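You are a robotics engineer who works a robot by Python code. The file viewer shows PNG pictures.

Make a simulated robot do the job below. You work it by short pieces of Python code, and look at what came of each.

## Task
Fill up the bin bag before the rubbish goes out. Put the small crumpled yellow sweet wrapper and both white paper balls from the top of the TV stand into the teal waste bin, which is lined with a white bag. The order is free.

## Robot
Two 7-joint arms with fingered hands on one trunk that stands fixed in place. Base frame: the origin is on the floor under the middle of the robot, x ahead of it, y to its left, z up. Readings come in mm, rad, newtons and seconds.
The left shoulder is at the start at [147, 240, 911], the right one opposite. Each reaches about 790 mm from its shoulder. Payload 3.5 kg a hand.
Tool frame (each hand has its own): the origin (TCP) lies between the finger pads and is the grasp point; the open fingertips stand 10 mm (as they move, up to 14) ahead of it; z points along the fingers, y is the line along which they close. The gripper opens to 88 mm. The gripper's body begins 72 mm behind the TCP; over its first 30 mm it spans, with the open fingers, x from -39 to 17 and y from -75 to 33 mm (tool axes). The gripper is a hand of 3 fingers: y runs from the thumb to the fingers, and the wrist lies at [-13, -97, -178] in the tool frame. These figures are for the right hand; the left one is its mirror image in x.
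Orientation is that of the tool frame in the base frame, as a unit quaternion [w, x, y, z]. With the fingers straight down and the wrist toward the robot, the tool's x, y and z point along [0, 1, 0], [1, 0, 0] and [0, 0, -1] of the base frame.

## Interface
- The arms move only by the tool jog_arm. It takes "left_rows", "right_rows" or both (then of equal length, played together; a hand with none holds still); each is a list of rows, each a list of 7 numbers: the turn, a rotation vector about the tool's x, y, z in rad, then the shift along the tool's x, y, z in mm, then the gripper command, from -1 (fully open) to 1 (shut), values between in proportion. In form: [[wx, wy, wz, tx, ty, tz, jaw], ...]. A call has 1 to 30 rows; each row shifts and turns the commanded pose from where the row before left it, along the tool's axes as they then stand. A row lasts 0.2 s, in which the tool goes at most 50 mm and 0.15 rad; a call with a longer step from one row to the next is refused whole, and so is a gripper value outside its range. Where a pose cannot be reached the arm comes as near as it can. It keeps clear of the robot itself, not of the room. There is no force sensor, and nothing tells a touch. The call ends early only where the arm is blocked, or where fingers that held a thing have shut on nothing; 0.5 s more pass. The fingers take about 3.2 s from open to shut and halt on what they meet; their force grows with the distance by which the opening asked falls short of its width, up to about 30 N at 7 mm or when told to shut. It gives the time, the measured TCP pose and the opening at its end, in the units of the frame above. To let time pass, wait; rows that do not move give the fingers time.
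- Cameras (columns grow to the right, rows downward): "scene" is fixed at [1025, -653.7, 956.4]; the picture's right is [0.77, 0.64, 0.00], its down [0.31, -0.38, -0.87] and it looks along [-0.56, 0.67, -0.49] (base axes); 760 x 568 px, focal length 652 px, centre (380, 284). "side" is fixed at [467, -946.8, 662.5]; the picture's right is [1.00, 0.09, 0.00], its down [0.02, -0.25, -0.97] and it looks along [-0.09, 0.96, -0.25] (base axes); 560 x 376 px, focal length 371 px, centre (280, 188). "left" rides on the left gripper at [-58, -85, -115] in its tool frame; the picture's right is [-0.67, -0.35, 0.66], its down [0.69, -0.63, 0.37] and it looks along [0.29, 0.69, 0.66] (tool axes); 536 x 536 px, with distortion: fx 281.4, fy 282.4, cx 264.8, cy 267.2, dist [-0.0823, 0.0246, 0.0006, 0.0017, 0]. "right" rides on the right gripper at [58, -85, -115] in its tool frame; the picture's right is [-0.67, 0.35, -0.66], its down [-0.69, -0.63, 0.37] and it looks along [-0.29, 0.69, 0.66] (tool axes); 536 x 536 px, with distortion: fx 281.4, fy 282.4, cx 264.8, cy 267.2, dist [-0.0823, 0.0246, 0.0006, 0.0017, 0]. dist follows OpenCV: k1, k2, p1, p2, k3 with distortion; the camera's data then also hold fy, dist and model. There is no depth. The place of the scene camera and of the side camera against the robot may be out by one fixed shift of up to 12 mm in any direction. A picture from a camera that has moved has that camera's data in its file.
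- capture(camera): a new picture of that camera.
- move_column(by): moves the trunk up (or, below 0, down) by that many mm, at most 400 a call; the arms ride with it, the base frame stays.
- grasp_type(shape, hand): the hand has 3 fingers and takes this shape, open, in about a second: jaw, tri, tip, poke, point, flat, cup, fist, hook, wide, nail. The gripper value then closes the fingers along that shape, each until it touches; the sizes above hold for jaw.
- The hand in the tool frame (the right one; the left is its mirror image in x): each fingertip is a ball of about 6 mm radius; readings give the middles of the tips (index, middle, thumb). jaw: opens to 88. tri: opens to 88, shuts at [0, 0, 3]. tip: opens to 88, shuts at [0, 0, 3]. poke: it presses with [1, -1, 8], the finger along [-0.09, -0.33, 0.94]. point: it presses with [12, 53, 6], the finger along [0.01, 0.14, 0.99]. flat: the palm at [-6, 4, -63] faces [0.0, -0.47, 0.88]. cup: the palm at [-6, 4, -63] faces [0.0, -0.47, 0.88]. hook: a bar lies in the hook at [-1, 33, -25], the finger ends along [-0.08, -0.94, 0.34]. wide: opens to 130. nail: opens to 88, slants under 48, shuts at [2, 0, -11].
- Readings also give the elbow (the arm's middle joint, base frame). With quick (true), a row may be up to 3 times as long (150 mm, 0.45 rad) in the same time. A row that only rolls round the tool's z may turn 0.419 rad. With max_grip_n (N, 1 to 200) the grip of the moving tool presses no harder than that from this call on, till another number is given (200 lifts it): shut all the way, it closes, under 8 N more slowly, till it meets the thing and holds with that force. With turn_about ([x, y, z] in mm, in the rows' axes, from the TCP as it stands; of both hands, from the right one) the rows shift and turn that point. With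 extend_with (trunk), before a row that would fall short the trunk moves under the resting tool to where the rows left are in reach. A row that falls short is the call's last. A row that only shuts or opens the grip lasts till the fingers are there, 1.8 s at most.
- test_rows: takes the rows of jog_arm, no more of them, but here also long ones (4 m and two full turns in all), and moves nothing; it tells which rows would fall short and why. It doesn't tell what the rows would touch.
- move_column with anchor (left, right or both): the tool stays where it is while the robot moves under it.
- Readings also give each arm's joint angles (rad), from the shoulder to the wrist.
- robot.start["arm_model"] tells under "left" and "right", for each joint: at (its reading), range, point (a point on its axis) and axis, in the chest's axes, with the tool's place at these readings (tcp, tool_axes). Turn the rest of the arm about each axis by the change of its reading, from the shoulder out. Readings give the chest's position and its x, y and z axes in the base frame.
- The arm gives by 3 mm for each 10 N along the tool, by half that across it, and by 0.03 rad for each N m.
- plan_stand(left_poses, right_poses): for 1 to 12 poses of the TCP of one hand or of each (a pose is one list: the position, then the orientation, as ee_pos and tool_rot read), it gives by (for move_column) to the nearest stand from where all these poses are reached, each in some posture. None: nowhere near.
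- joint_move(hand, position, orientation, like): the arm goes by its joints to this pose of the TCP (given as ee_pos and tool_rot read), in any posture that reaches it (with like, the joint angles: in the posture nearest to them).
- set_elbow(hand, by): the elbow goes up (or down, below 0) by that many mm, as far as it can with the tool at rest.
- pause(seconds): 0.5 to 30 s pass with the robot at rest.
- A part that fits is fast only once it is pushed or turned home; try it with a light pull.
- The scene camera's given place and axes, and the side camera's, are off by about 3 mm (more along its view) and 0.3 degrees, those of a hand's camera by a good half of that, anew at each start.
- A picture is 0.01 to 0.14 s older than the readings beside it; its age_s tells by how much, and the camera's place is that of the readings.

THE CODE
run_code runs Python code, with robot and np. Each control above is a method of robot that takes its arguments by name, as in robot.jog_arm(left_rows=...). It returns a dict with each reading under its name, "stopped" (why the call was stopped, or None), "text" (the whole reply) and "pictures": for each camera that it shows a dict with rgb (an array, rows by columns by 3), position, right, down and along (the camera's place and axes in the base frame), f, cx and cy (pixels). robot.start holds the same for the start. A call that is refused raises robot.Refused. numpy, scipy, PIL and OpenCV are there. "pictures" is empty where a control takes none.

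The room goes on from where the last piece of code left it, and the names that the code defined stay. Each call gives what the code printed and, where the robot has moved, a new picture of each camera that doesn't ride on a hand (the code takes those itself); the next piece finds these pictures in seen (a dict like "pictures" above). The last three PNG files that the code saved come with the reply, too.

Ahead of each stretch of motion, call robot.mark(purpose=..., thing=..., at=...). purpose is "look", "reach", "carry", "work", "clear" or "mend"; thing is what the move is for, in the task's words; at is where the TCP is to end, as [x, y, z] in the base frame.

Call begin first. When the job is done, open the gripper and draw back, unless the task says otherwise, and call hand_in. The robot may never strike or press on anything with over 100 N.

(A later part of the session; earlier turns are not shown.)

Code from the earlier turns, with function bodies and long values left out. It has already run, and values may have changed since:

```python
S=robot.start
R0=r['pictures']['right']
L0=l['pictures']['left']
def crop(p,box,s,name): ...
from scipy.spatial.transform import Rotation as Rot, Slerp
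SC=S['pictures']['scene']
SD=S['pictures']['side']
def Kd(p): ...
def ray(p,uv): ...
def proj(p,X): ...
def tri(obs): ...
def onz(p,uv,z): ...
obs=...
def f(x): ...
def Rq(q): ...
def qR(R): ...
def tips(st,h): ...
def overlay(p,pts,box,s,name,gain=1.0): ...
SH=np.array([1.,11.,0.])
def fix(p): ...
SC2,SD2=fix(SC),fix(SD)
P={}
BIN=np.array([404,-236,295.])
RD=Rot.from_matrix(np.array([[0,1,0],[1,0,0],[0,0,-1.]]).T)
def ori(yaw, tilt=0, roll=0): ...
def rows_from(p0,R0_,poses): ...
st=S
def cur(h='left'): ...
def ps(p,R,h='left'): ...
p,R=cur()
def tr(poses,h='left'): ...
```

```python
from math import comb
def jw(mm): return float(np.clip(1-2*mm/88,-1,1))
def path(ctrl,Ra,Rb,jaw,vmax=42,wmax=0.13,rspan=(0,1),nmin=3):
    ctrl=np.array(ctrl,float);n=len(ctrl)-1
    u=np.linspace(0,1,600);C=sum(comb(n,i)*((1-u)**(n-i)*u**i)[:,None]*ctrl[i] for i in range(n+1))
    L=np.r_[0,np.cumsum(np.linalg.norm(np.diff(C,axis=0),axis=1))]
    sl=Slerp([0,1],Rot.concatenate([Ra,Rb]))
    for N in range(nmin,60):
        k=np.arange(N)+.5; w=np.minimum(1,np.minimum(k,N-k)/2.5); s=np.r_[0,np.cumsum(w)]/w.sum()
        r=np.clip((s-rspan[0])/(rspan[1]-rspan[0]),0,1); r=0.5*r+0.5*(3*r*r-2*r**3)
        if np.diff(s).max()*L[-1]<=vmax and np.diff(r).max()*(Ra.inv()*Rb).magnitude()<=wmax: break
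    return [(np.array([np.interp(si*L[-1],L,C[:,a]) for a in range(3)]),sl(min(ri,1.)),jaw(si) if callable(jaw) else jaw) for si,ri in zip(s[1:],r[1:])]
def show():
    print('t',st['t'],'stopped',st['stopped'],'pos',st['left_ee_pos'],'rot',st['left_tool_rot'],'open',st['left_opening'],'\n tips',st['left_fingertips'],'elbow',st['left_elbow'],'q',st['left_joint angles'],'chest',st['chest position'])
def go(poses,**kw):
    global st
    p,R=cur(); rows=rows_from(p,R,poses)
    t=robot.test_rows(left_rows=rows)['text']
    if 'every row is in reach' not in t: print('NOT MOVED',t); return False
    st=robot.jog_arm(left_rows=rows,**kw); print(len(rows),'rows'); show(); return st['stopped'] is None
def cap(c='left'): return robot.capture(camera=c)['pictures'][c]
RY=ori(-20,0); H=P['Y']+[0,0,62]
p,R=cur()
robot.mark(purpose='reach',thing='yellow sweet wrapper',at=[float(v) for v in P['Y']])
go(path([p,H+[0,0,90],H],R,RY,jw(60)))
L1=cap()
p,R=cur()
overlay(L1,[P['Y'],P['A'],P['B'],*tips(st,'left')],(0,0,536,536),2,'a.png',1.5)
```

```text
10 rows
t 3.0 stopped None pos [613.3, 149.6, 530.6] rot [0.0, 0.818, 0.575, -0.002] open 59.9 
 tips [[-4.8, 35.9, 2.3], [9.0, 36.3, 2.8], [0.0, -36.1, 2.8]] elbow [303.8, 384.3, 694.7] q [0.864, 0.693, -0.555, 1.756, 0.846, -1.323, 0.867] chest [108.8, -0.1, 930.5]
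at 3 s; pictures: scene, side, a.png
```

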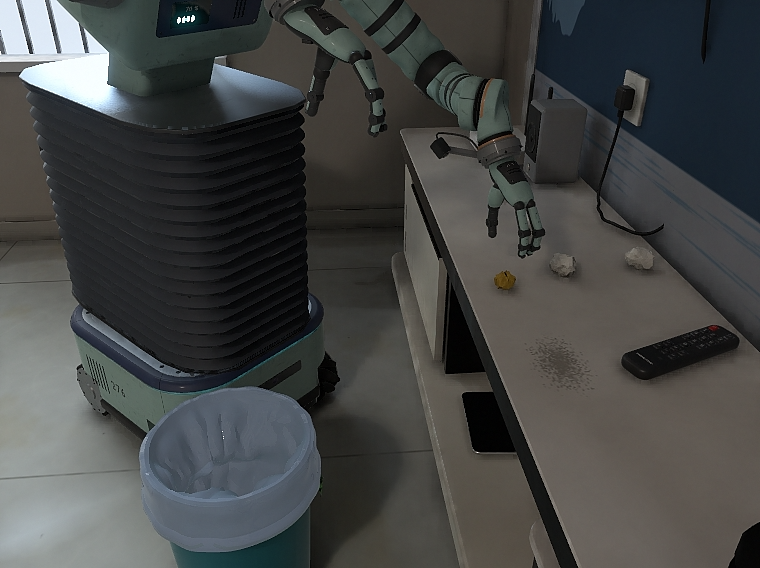

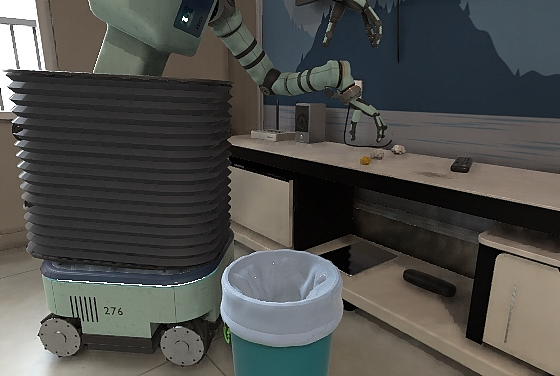

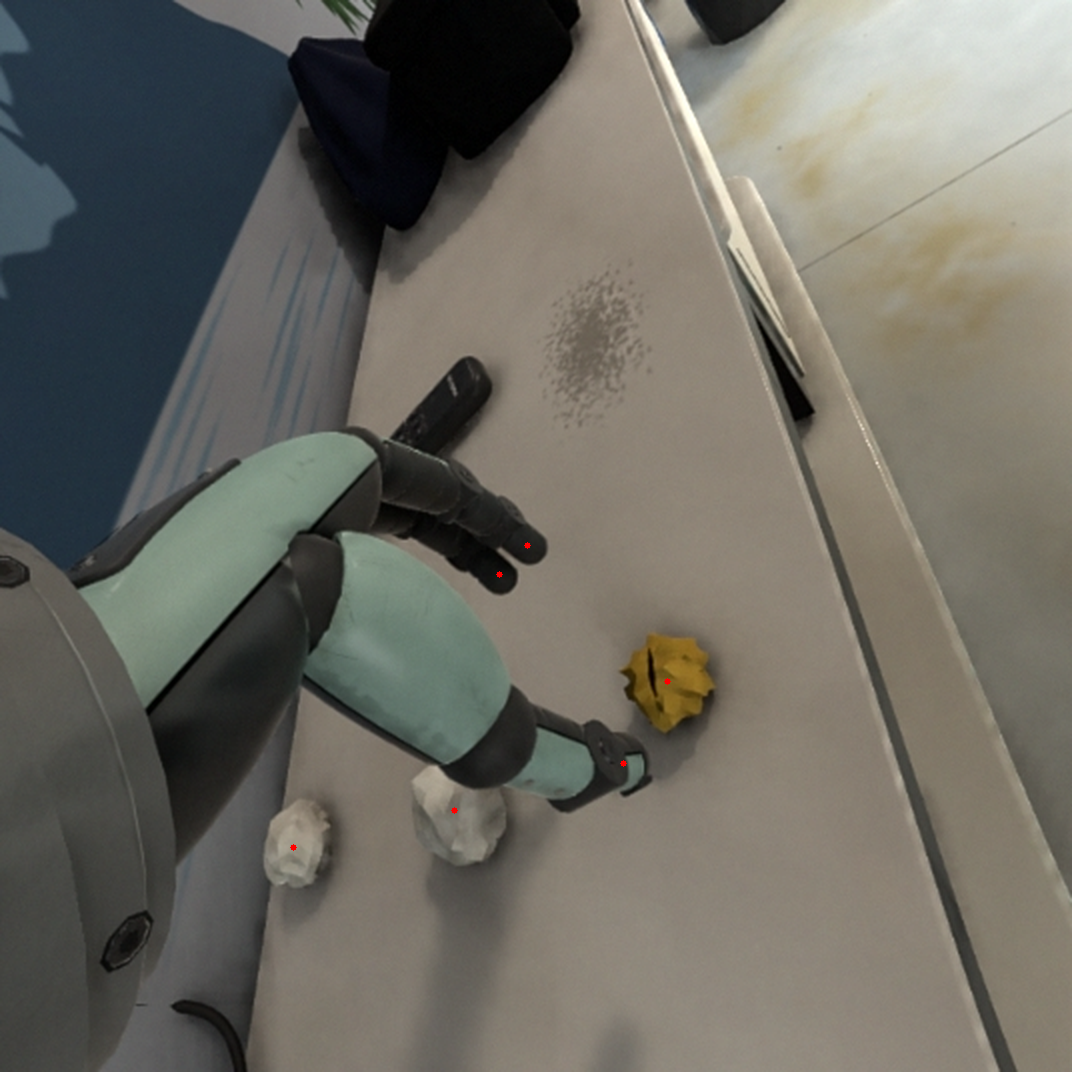

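```python
o1={'Y':(668/2,681/2),'A':(459/2,814/2),'B':(298/2,843/2)}
for k in P:
    print(k,tri([obs[k][2],(L1,o1[k])]),'\n   ',tri([obs[k][2],(L1,o1[k]),(SC2,obs[k][0][1])]),'\n   ',tri([obs[k][2],(L1,o1[k]),(SD2,obs[k][1][1])]))
print('stain',tri([(SC2,(558,361)),(L1,(592/2,348/2))]))
a=overlay(fix(seen['scene']),[*tips(st,'left'),P['Y'],P['A']],(470,200,590,300),9,'a.png',1.5)
a=overlay(fix(seen['side']),[*tips(st,'left'),P['Y'],P['A']],(340,115,410,175),14,'b.png',1.2)
```

```text
Y (array([614.151, 148.897, 468.438]), [array([0.075, 0.002, 0.043]), array([-0.075, -0.002, -0.043])]) 
    (array([613.401, 149.237, 470.358]), [array([ 0.329, -0.104,  0.216]), array([0.141, 0.579, 0.161]), array([-0.47 , -0.475, -0.376])]) 
    (array([615.804, 148.715, 465.391]), [array([ 0.064,  0.561, -0.106]), array([-0.084, -0.601, -0.132]), array([0.02 , 0.041, 0.238])])
A (array([661.446, 245.634, 470.753]), [array([-0.248,  0.049, -0.174]), array([ 0.248, -0.049,  0.174])]) 
    (array([660.672, 245.775, 473.169]), [array([0.367, 0.169, 0.255]), array([0.61 , 1.037, 1.233]), array([-0.976, -1.205, -1.488])]) 
    (array([664.695, 246.463, 468.104]), [array([0.693, 0.911, 0.475]), array([ 1.218, -1.115,  0.244]), array([-1.911,  0.203, -0.719])])
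B (array([749.506, 346.09 , 467.315]), [array([ 0.911, -0.379,  0.738]), array([-0.911,  0.379, -0.738])]) 
    (array([746.012, 344.663, 472.284]), [array([ 1.516, -0.705,  1.209]), array([-0.908,  2.244,  1.601]), array([-0.608, -1.539, -2.81 ])]) 
    (array([750.154, 346.116, 467.807]), [array([ 1.509, -0.366,  1.285]), array([-0.387,  0.289, -0.153]), array([-1.122,  0.077, -1.132])])
stain (array([763.862,  28.438, 456.777]), [array([-0.389, -0.387, -0.316]), array([0.389, 0.387, 0.316])])
at 3 s; pictures: a.png, b.png
```

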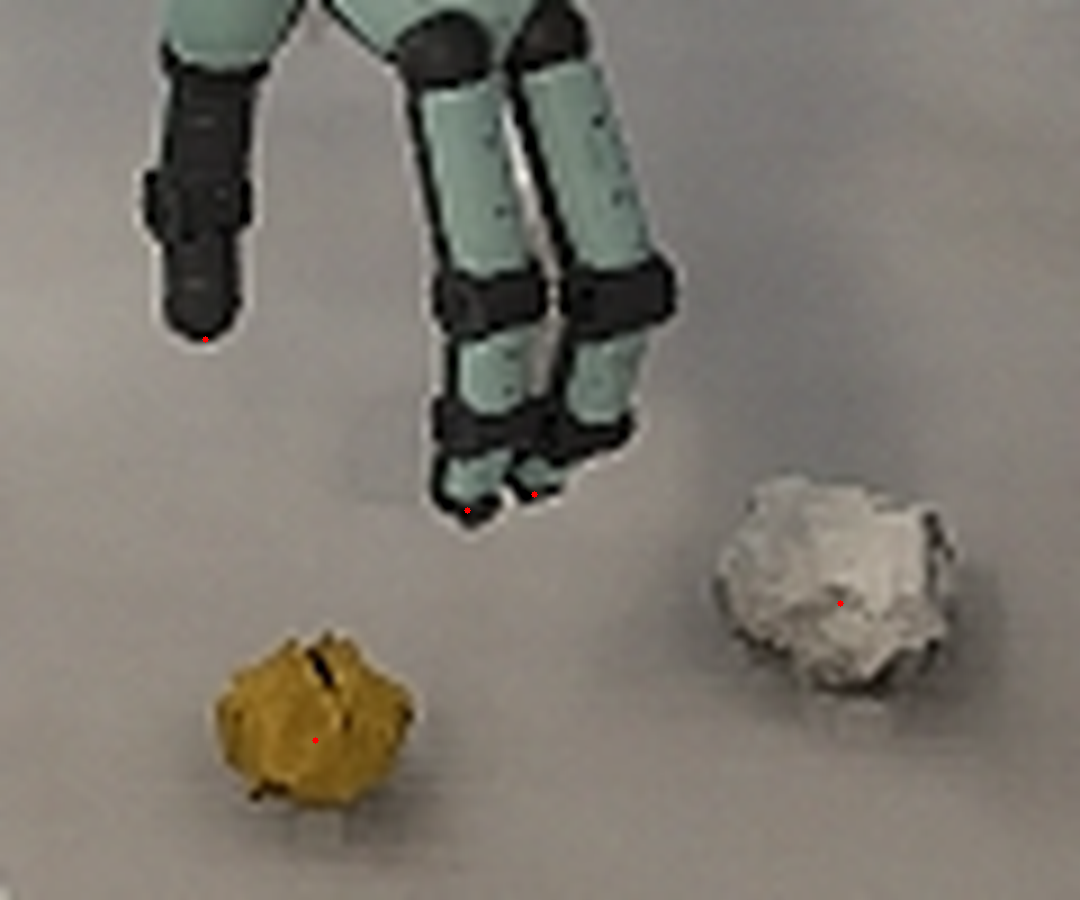

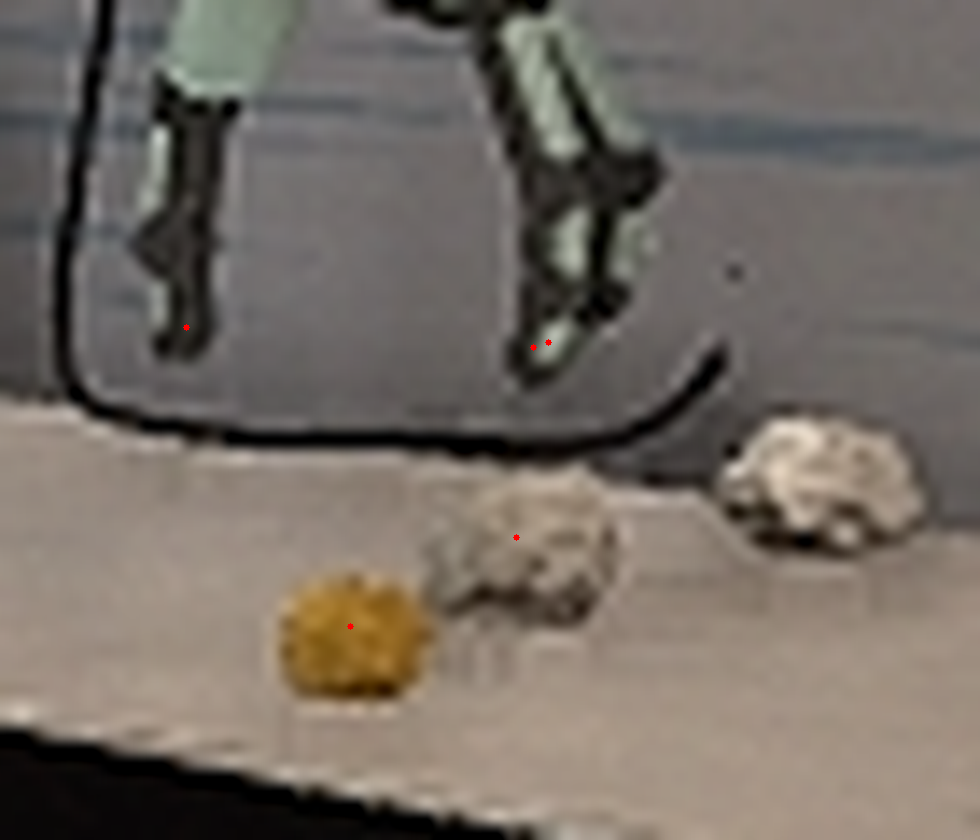

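```python
G=np.array([615,148.2,466.5]);p,R=cur()
robot.mark(purpose='reach',thing='yellow sweet wrapper',at=G.tolist())
go(path([p,G],R,RY,jw(60),vmax=22)+[(G,RY,1.0)],max_grip_n=8)
L2=cap()
overlay(L2,[],(170,190,400,420),4,'a.png',1.5)
overlay(fix(cap('scene')),[],(460,220,590,320),8,'b.png',1.5);
```

```text
7 rows
t 7.6 stopped None pos [615.1, 148.1, 467.5] rot [-0.002, 0.821, 0.571, 0.003] open 0.0 
 tips [[-5.5, 2.0, 2.9], [9.9, -0.7, 3.0], [0.2, -7.8, 3.3]] elbow [297.2, 367.3, 678.8] q [0.836, 0.625, -0.609, 1.573, 0.709, -1.107, 0.763] chest [108.7, 0.4, 929.6]
at 8 s; pictures: scene, side, a.png, b.png
```

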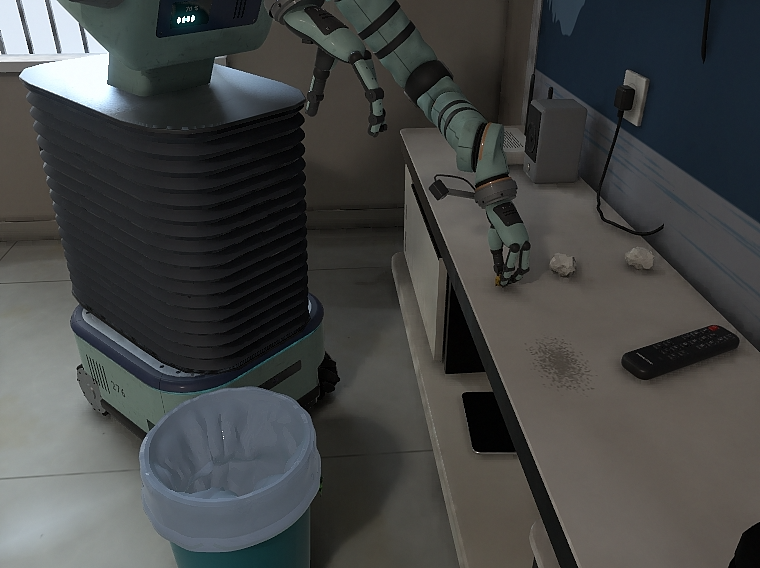

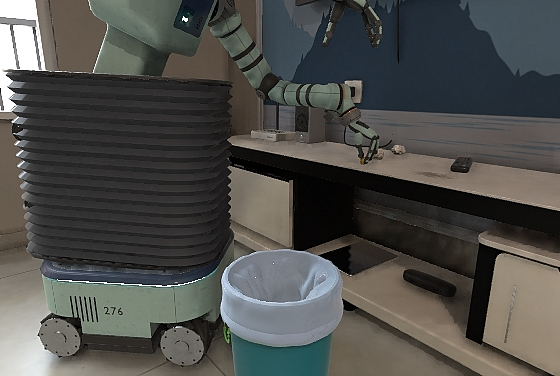

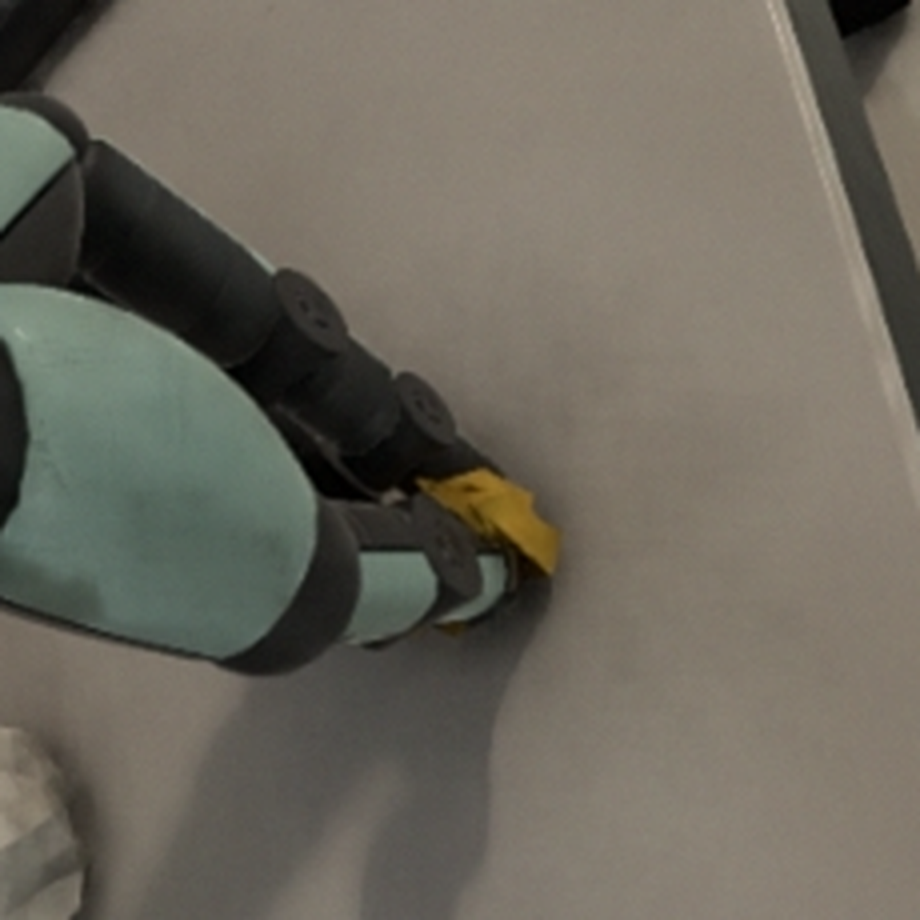

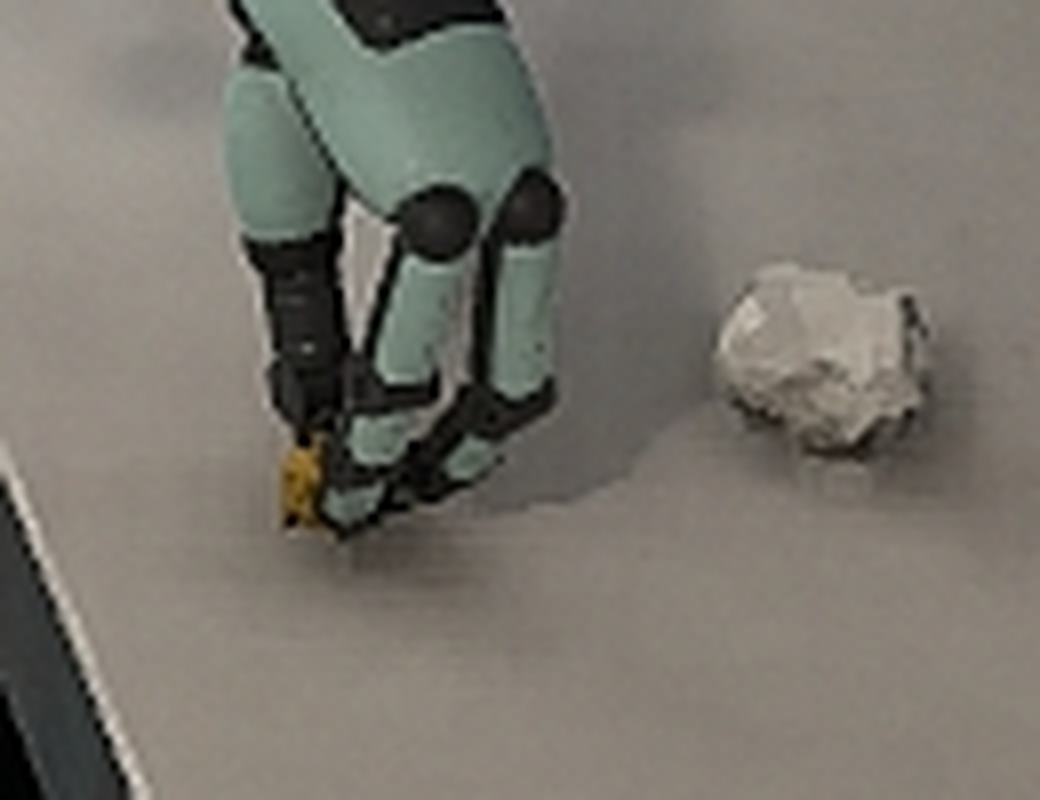

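```python
D=np.array([406,-224,335.]);RB=ori(-62,15)
robot.mark(purpose='carry',thing='yellow sweet wrapper',at=D.tolist())
p,R=cur()
go(path([p,p+[0,0,30],p+[-8,-15,50]],R,ori(-22,1),1.0,vmax=25))
L2=cap()
overlay(L2,[],(170,190,400,420),4,'a.png',1.5)
overlay(fix(cap('scene')),[],(440,200,570,300),8,'b.png',1.5);
```

```text
4 rows
t 8.9 stopped None pos [606.2, 133.4, 516.8] rot [0.007, 0.828, 0.56, 0.003] open 0.0 
 tips [[-5.5, 2.0, 2.9], [9.9, -0.7, 3.0], [0.9, -8.1, 3.3]] elbow [304.1, 375.1, 685.4] q [0.848, 0.653, -0.576, 1.74, 0.791, -1.274, 0.834] chest [108.7, 0.4, 929.6]
at 9 s; pictures: scene, side, a.png, b.png
```

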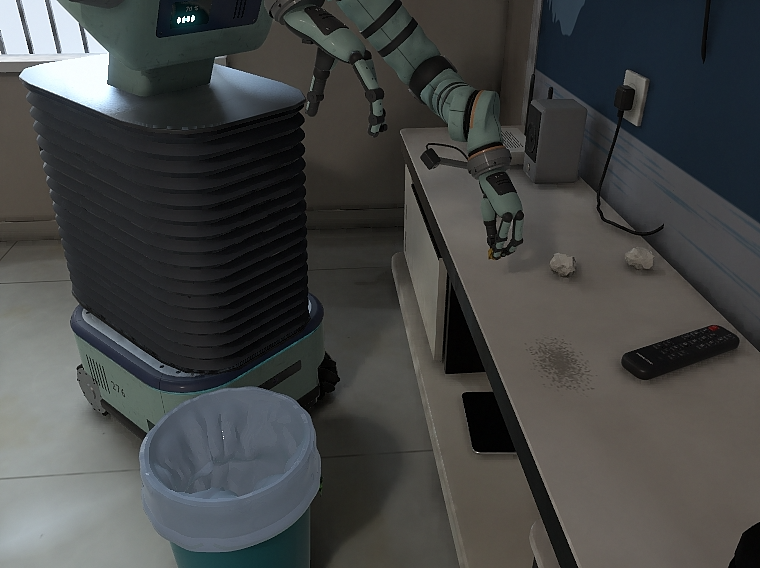

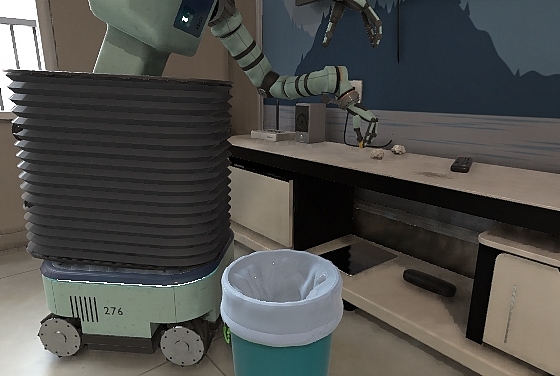

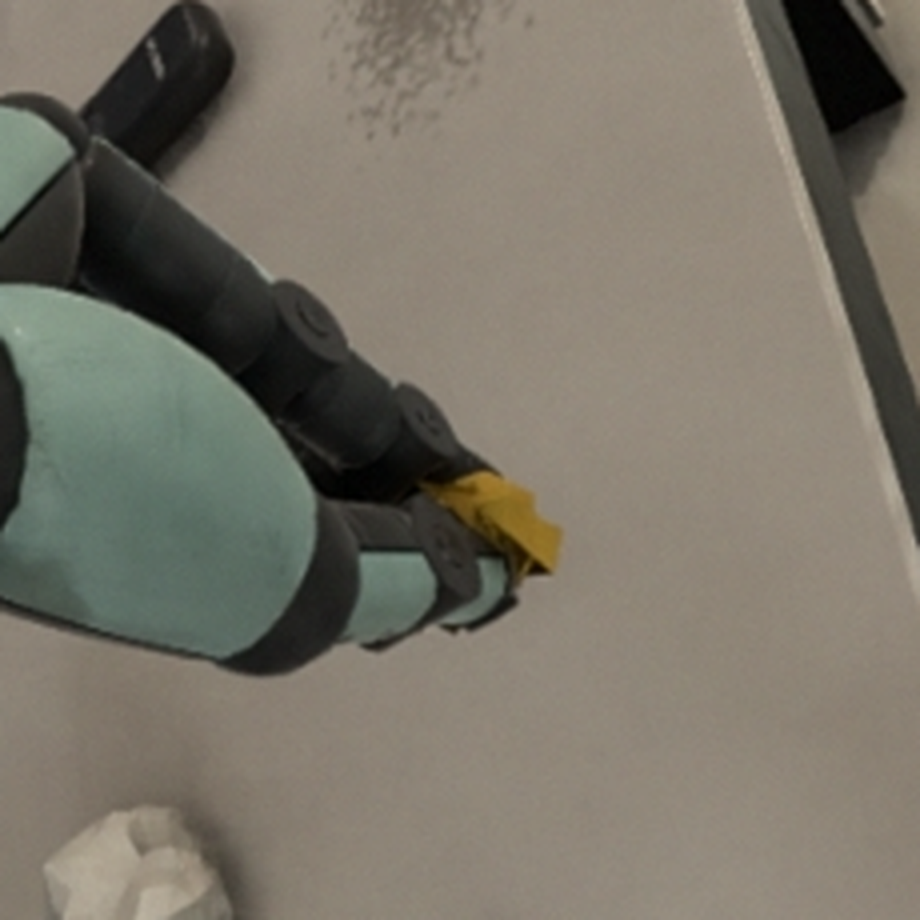

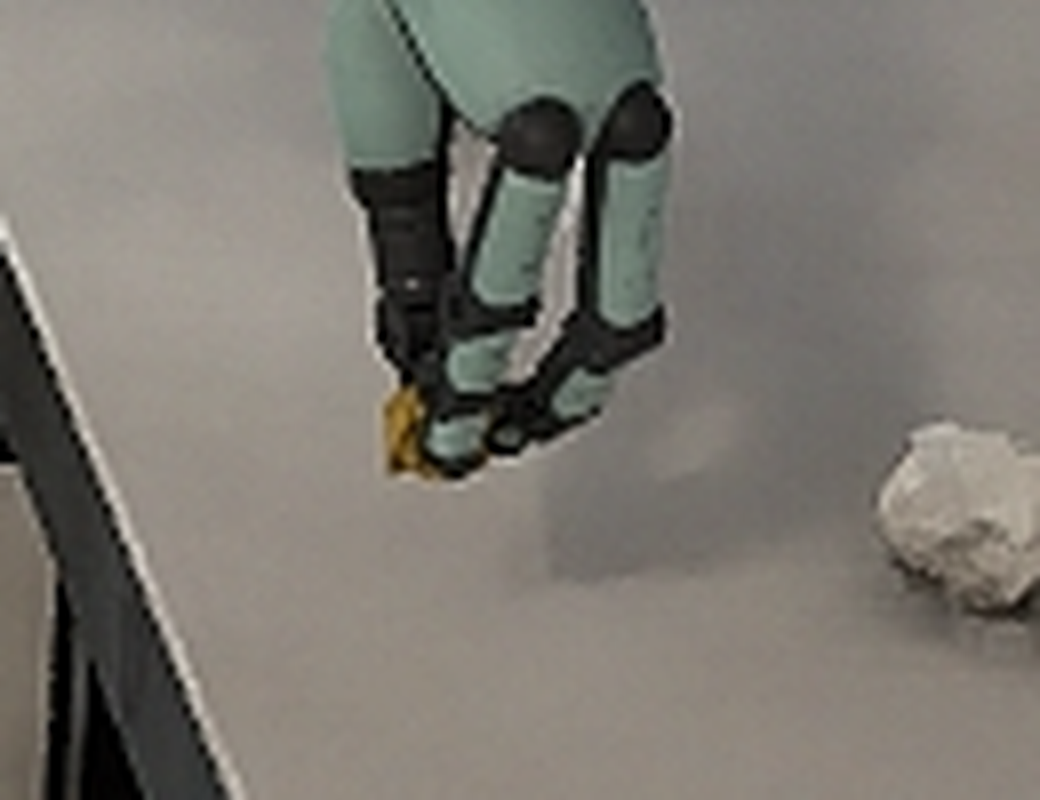

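```python
p,R=cur()
go(path([p,[560,40,540],[425,-200,470],D],R,RB,1.0))
L3=cap()
overlay(L3,[BIN,[*cur()[0][:2],295],[*cur()[0][:2],10]],(0,0,536,536),2,'a.png',1.2);
```

```text
14 rows
t 12.2 stopped None pos [408.6, -227.3, 334.2] rot [0.129, 0.962, 0.239, 0.035] open 0.0 
 tips [[-4.7, 0.5, 2.6], [9.9, -0.7, 3.0], [0.9, -8.1, 3.3]] elbow [262.5, 116.4, 655.7] q [0.932, -0.216, -1.162, 0.611, -0.37, -0.176, 0.897] chest [108.4, -1.6, 929.0]
at 12 s; pictures: scene, side, a.png
```

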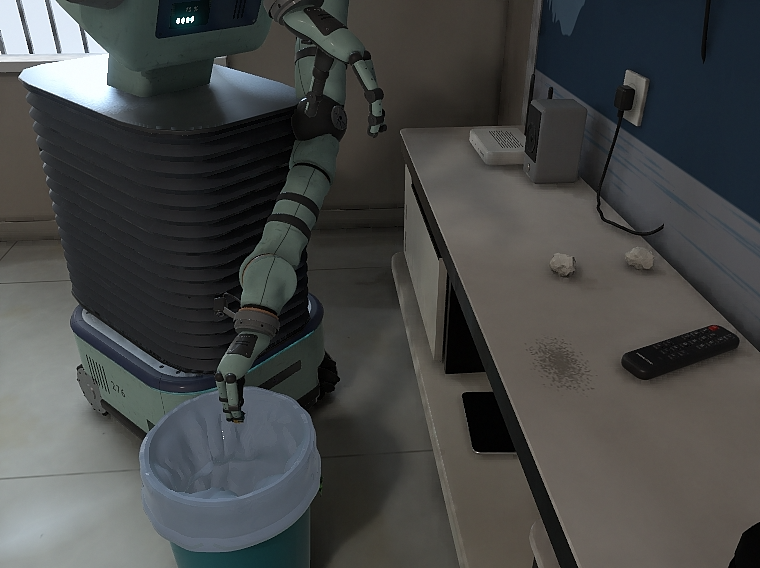

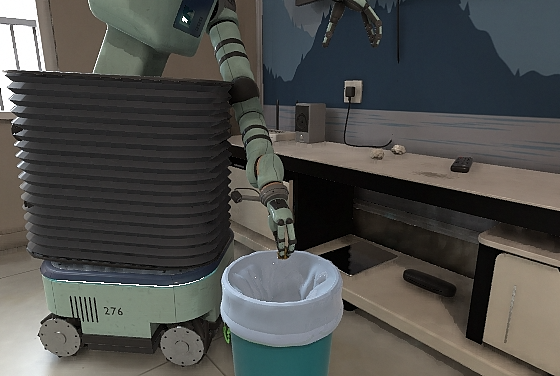

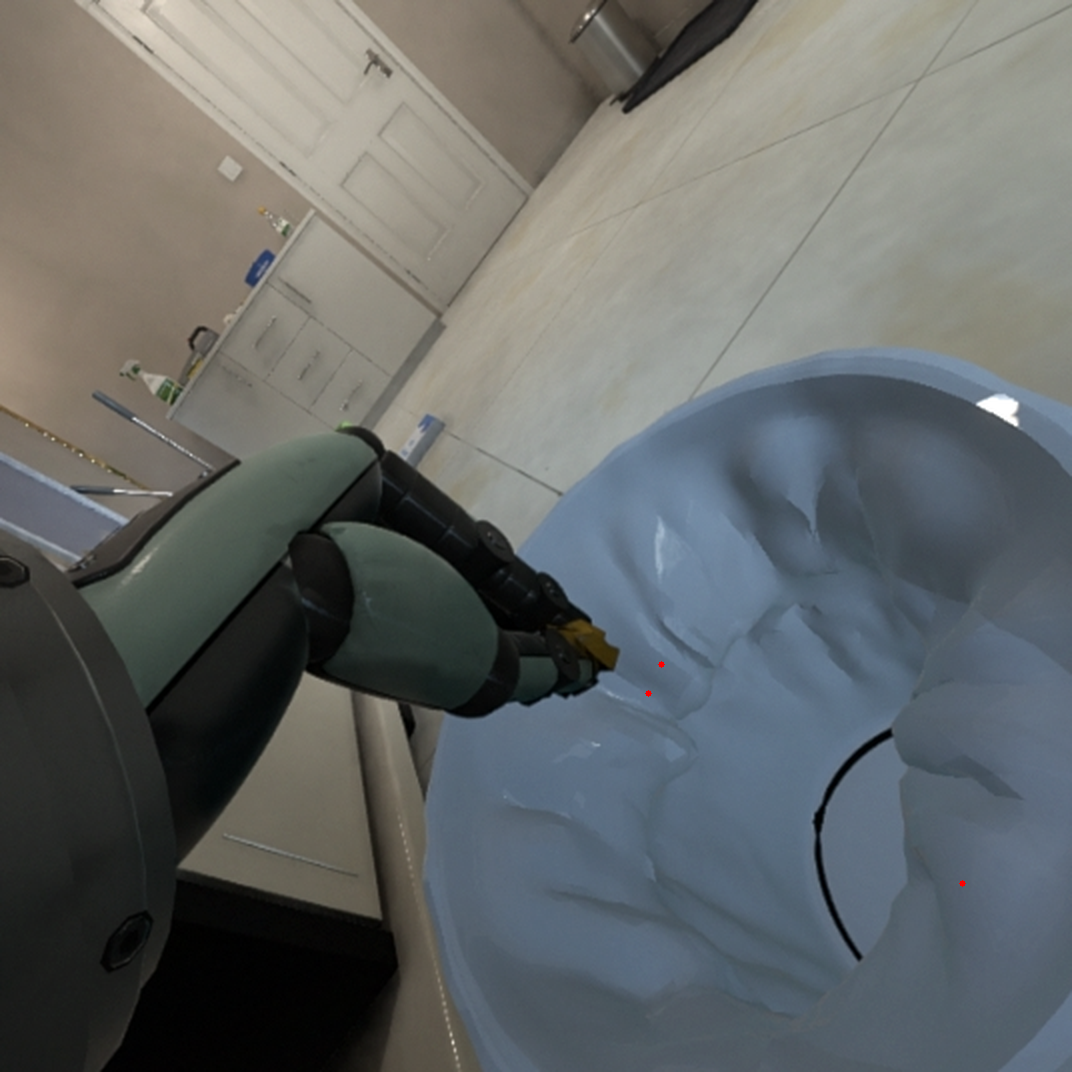

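```python
robot.mark(purpose='clear',thing='yellow sweet wrapper',at=cur()[0].tolist())
st=robot.jog_arm(left_rows=[[0,0,0,0,0,0,jw(50)]]);show()
L3=cap();R1=cap('right')
overlay(L3,[],(0,0,536,536),2,'a.png',1.2);
overlay(R1,[],(0,390,200,536),6,'b.png',1.5);
overlay(cap('side'),[],(190,40,310,160),8,'c.png',1.8);
```

```text
t 13.9 stopped None pos [408.7, -225.9, 336.0] rot [0.127, 0.962, 0.239, 0.035] open 48.9 
 tips [[-5.0, 31.1, 3.4], [8.3, 31.5, 3.1], [0.1, -32.3, 1.8]] elbow [265.2, 117.2, 653.6] q [0.93, -0.206, -1.176, 0.634, -0.349, -0.194, 0.897] chest [108.1, -1.5, 929.1]
at 15 s; pictures: scene, side, a.png, b.png, c.png
```

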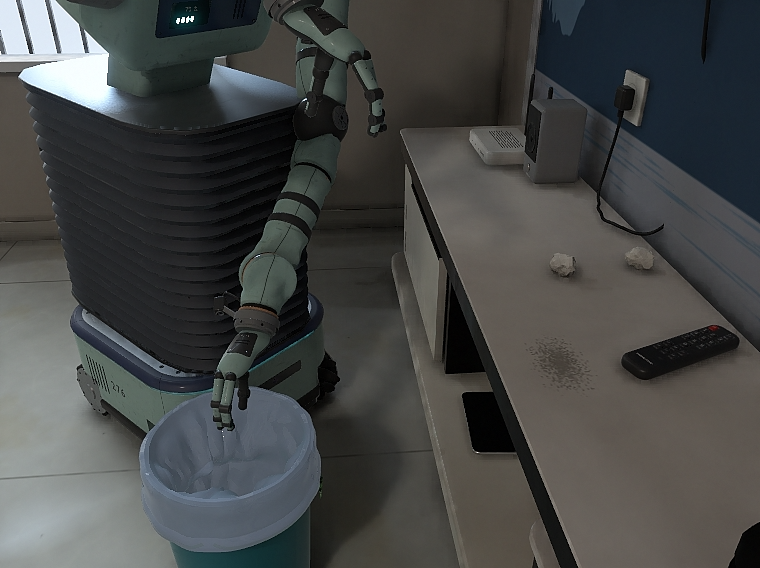

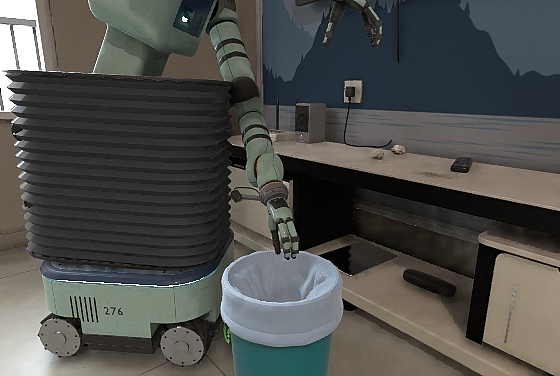

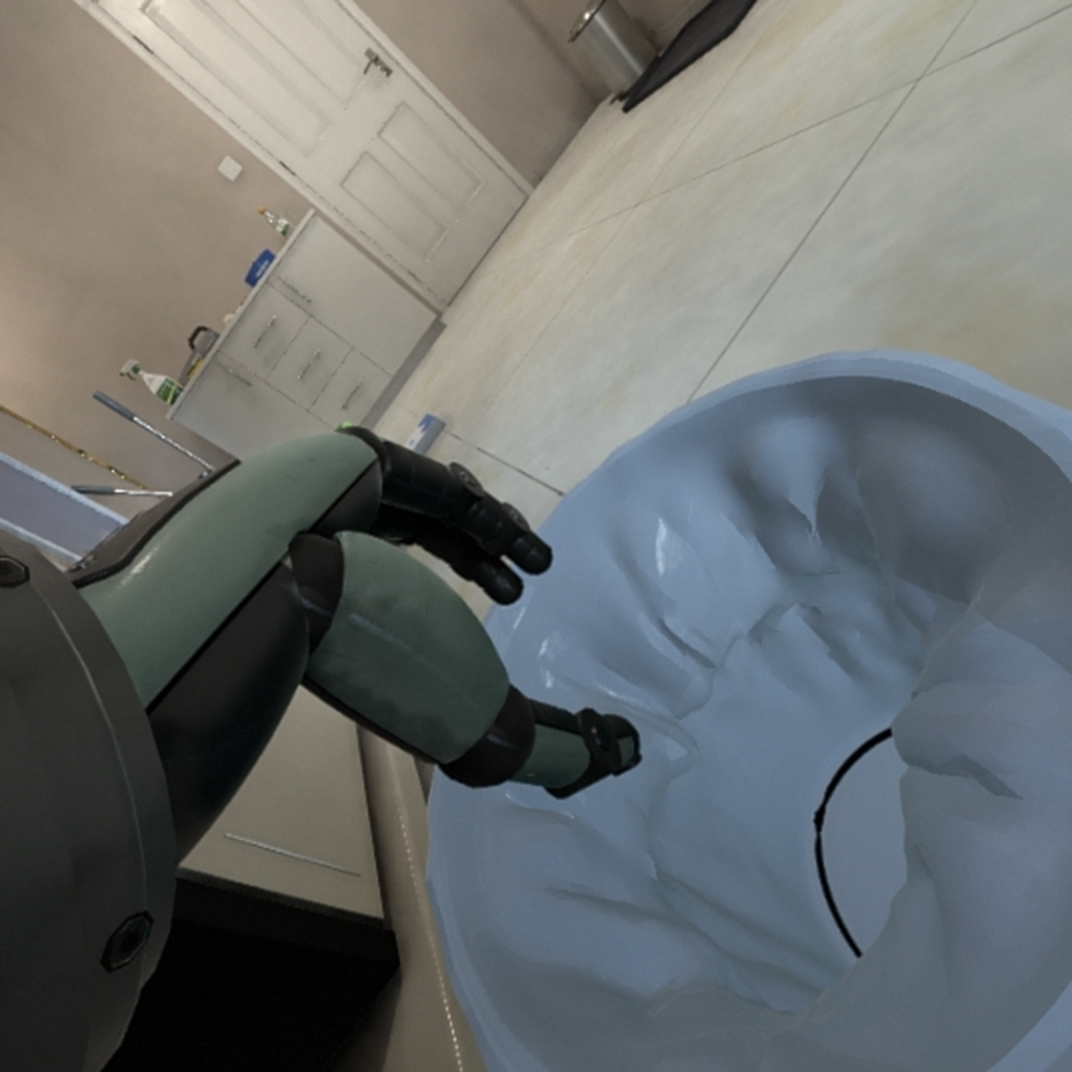

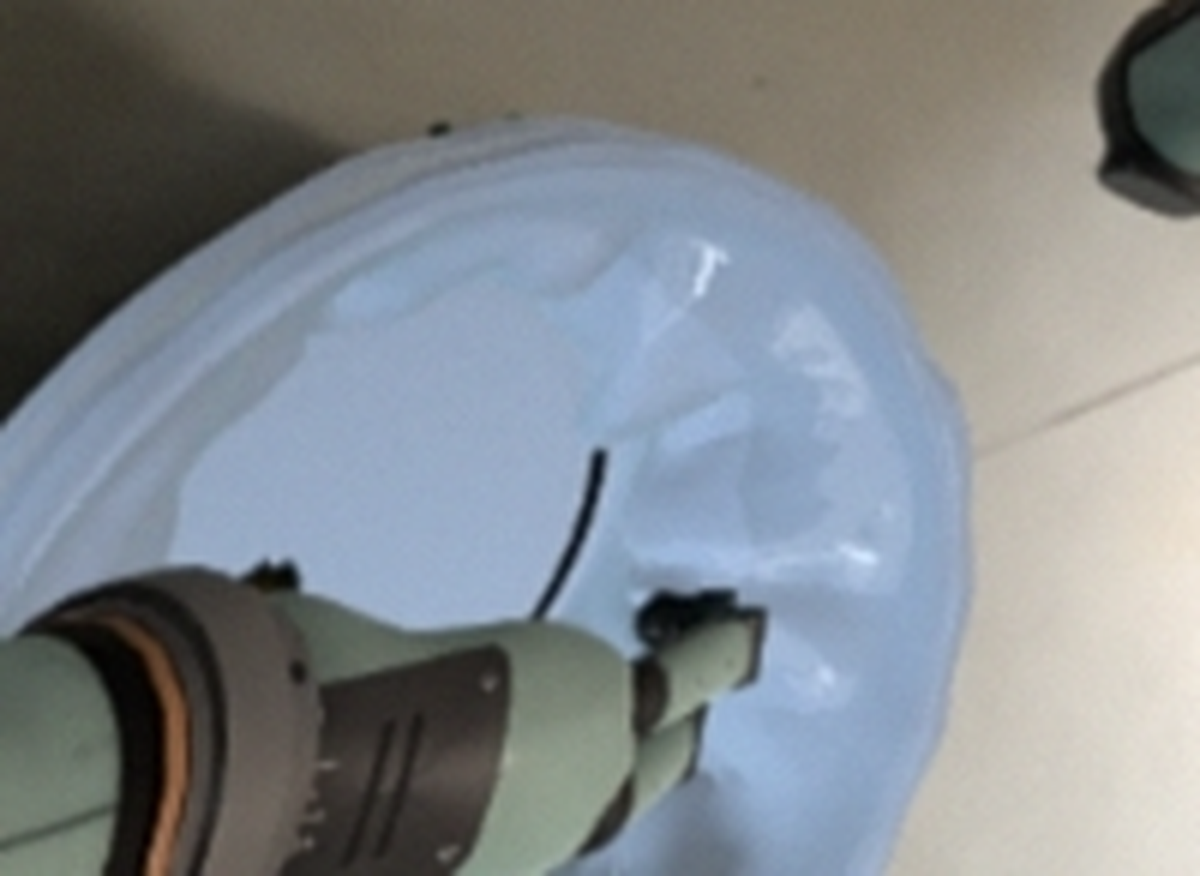

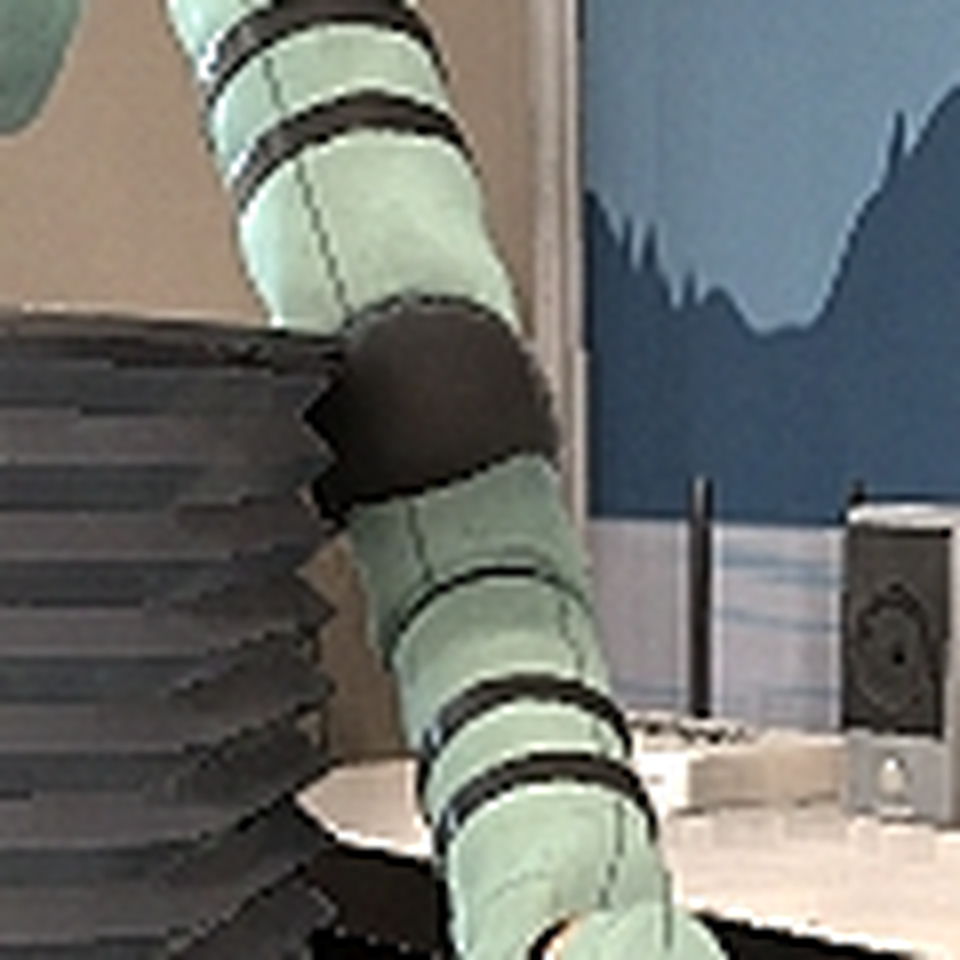

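```python
for uv in [(22,75),(60,61),(105,112),(140,125),(180,129),(230,122),(280,110),(300,104),(305,98),(295,89),(260,77),(225,65)]:
    print(uv,onz(SC2,uv,687))
AM=S['arm_model']['left']
def fk(q,s=None):
    s=s or st
    R=Rot.identity();t=np.zeros(3);pts=[]
    for i in range(7):
        a=np.array(AM['axis'][i]);c=np.array(AM['point'][i]);pts.append(R.apply(c)+t)
        Ri=Rot.from_rotvec(a/np.linalg.norm(a)*(q[i]-AM['at'][i]))
        t=R.apply(c-Ri.apply(c))+t;R=R*Ri
    C=np.array(s['chest axes']).T;c0=np.array(s['chest position'])
    return C@(R.apply(AM['tcp'])+t)+c0,Rot.from_matrix(C@R.as_matrix()@np.array(AM['tool_axes']).T),np.array(pts)@C.T+c0
a,b,c=fk(st['left_joint angles']);print(a,qR(b),c)
overlay(fix(cap('scene')),c,(230,20,400,200),6,'a.png',2.0);
overlay(R1,[],(0,0,536,536),2,'b.png',1.5);
```

```text
(22, 75) [-345.322  -86.873  687.   ]
(60, 61) [-424.932   30.048  687.   ]
(105, 112) [  32.6   -129.906  687.   ]
(140, 125) [ 140.243 -135.87   687.   ]
(180, 129) [ 203.314 -110.351  687.   ]
(230, 122) [229.692 -40.169 687.   ]
(280, 110) [235.613  55.429 687.   ]
(300, 104) [232.54  102.534 687.   ]
(305, 98) [209.688 136.405 687.   ]
(295, 89) [148.408 171.561 687.   ]
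(260, 77) [ 24.074 197.87  687.   ]
(225, 65) [-120.295  228.419  687.   ]
[ 405.37  -226.623  339.11 ] [np.float64(0.12800280428055363), np.float64(0.9620172794298804), np.float64(0.23827414955424134), np.float64(0.03692513816966714)] [[ 139.4    170.918  913.421]
 [ 157.157  235.947  913.34 ]
 [ 188.188  208.239  833.23 ]
 [ 261.257  116.346  655.76 ]
 [ 293.198   59.309  585.562]
 [ 349.672  -97.285  485.196]
 [ 370.256 -135.624  451.545]]
at 19 s; pictures: a.png, b.png
```

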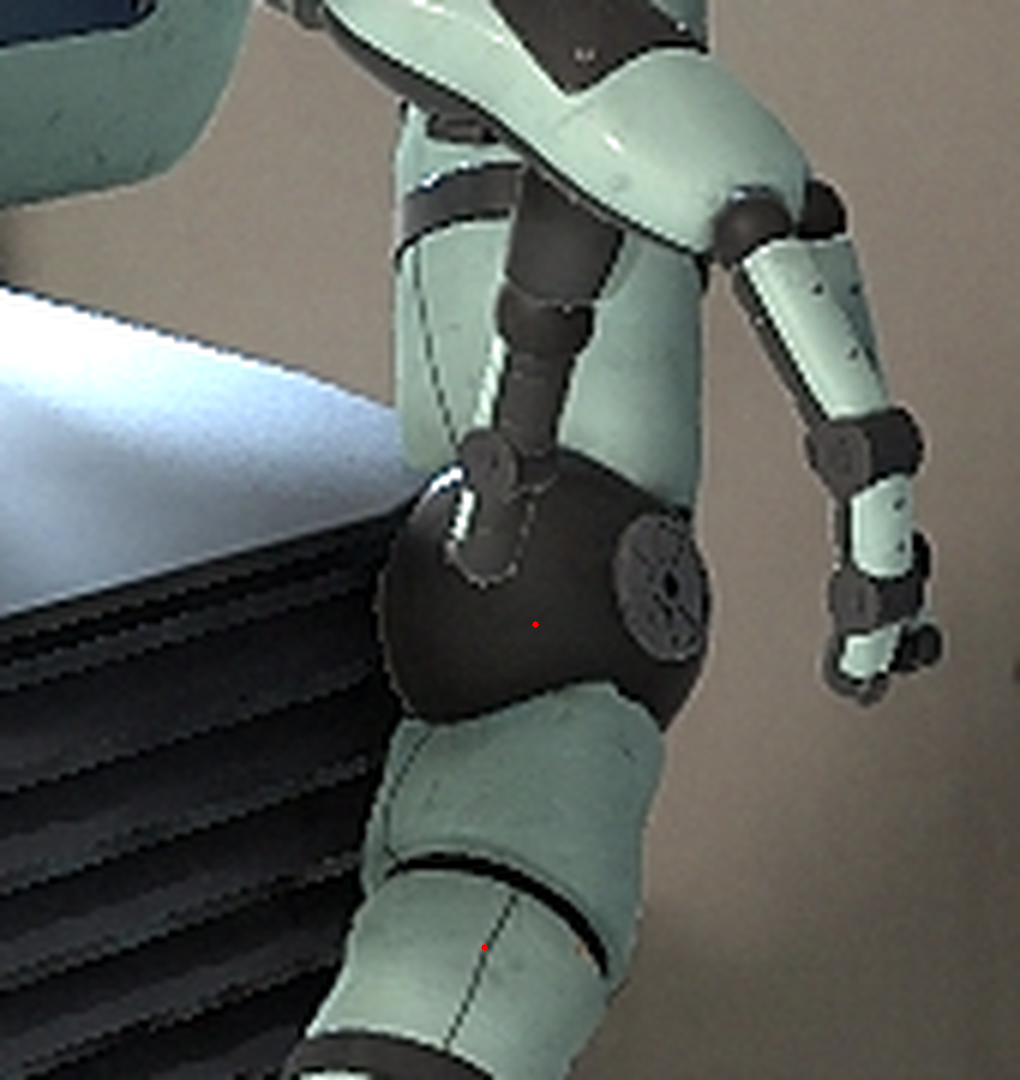

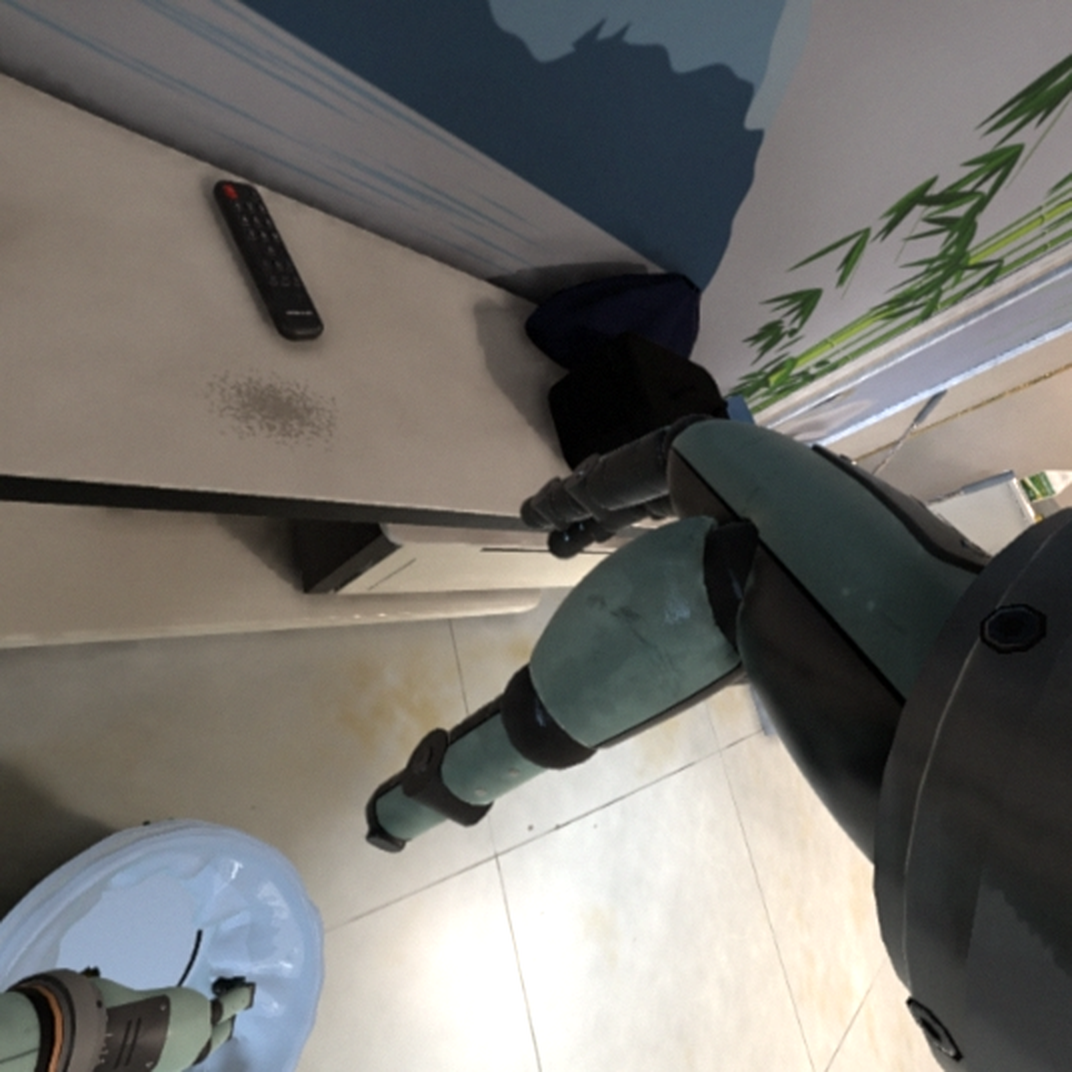

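```python
def ik(q,p,R):
    q=np.array(q,float)
    def e(q):
        a,b,_=fk(q);return np.r_[(p-a)/300,(R*b.inv()).as_rotvec()]
    for it in range(25):
        r=e(q)
        if np.linalg.norm(r)<1e-4:break
        J=np.array([(e(q+1e-5*np.eye(7)[i])-r)/1e-5 for i in range(7)]).T
        q=q-J.T@np.linalg.solve(J@J.T+1e-3*np.eye(6),r)
    return q,np.linalg.norm(e(q))*300
edge=np.array([[230,-40],[236,10],[236,55],[233,102],[224,122],[210,136],[180,157],[148,171]],float)
E=np.array([[*(edge[i]*(1-u)+edge[i+1]*u),z] for i in range(7) for u in (0,.33,.66) for z in range(500,690,17)])
def gap(q):
    c=fk(q)[2];A=np.array([c[i]*(1-u)+c[i+1]*u for i in(2,3,4) for u in np.linspace(0,1,20)])
    return np.linalg.norm(A[:,None]-E[None],axis=2).min()-38
q0=st['left_joint angles'];print('now',gap(q0))
for d in [(415,-218,345),(415,-218,360),(420,-218,375)]:
  for yaw,t,ro in [(-62,15,0),(-75,15,0),(-85,15,0),(-70,15,8),(-70,15,-8),(-80,15,-8)]:
    q,err=ik(q0,np.array(d,float),ori(yaw,t,ro))
    print(d,yaw,t,ro,'err %.1f q4 %.2f gap %.0f'%(err,q[3],gap(q)),fk(q)[2][3].round(),tr([(d,ori(yaw,t,ro),0)])[:100])
```

```text
now -11.477571154268858
(415, -218, 345) -62 15 0 err 0.0 q4 0.72 gap 6 [276. 132. 656.] every row is in reach
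(415, -218, 345) -75 15 0 err 0.0 q4 0.63 gap 38 [315. 123. 681.] every row is in reach
(415, -218, 345) -85 15 0 err 0.0 q4 0.45 gap 45 [322.  95. 701.] every row is in reach
(415, -218, 345) -70 15 8 err 0.0 q4 0.73 gap 6 [276. 131. 656.] every row is in reach
(415, -218, 345) -70 15 -8 err 0.0 q4 0.55 gap 41 [319. 114. 688.] every row is in reach
(415, -218, 345) -80 15 -8 err 1.6 q4 0.19 gap 23 [298.  76. 698.] every row is in reach
(415, -218, 360) -62 15 0 err 0.0 q4 0.85 gap 21 [286. 146. 655.] every row is in reach
(415, -218, 360) -75 15 0 err 0.0 q4 0.78 gap 53 [328. 138. 683.] every row is in reach
(415, -218, 360) -85 15 0 err 0.0 q4 0.65 gap 69 [346. 115. 708.] every row is in reach
(415, -218, 360) -70 15 8 err 0.0 q4 0.85 gap 22 [288. 145. 656.] every row is in reach
(415, -218, 360) -70 15 -8 err 0.0 q4 0.72 gap 58 [334. 133. 690.] every row is in reach
(415, -218, 360) -80 15 -8 err 0.0 q4 0.54 gap 67 [343. 100. 715.] every row is in reach
(420, -218, 375) -62 15 0 err 0.0 q4 0.94 gap 35 [299. 155. 659.] every row is in reach
(420, -218, 375) -75 15 0 err 0.0 q4 0.87 gap 67 [341. 147. 689.] every row is in reach
(420, -218, 375) -85 15 0 err 0.0 q4 0.76 gap 85 [360. 125. 716.] every row is in reach
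(420, -218, 375) -70 15 8 err 0.0 q4 0.94 gap 36 [303. 153. 661.] every row is in reach
(420, -218, 375) -70 15 -8 err 0.0 q4 0.82 gap 72 [347. 143. 695.] every row is in reach
(420, -218, 375) -80 15 -8 err 0.0 q4 0.68 gap 84 [360. 115. 721.] every row is in reach
at 20 s; pictures: scene, side
```

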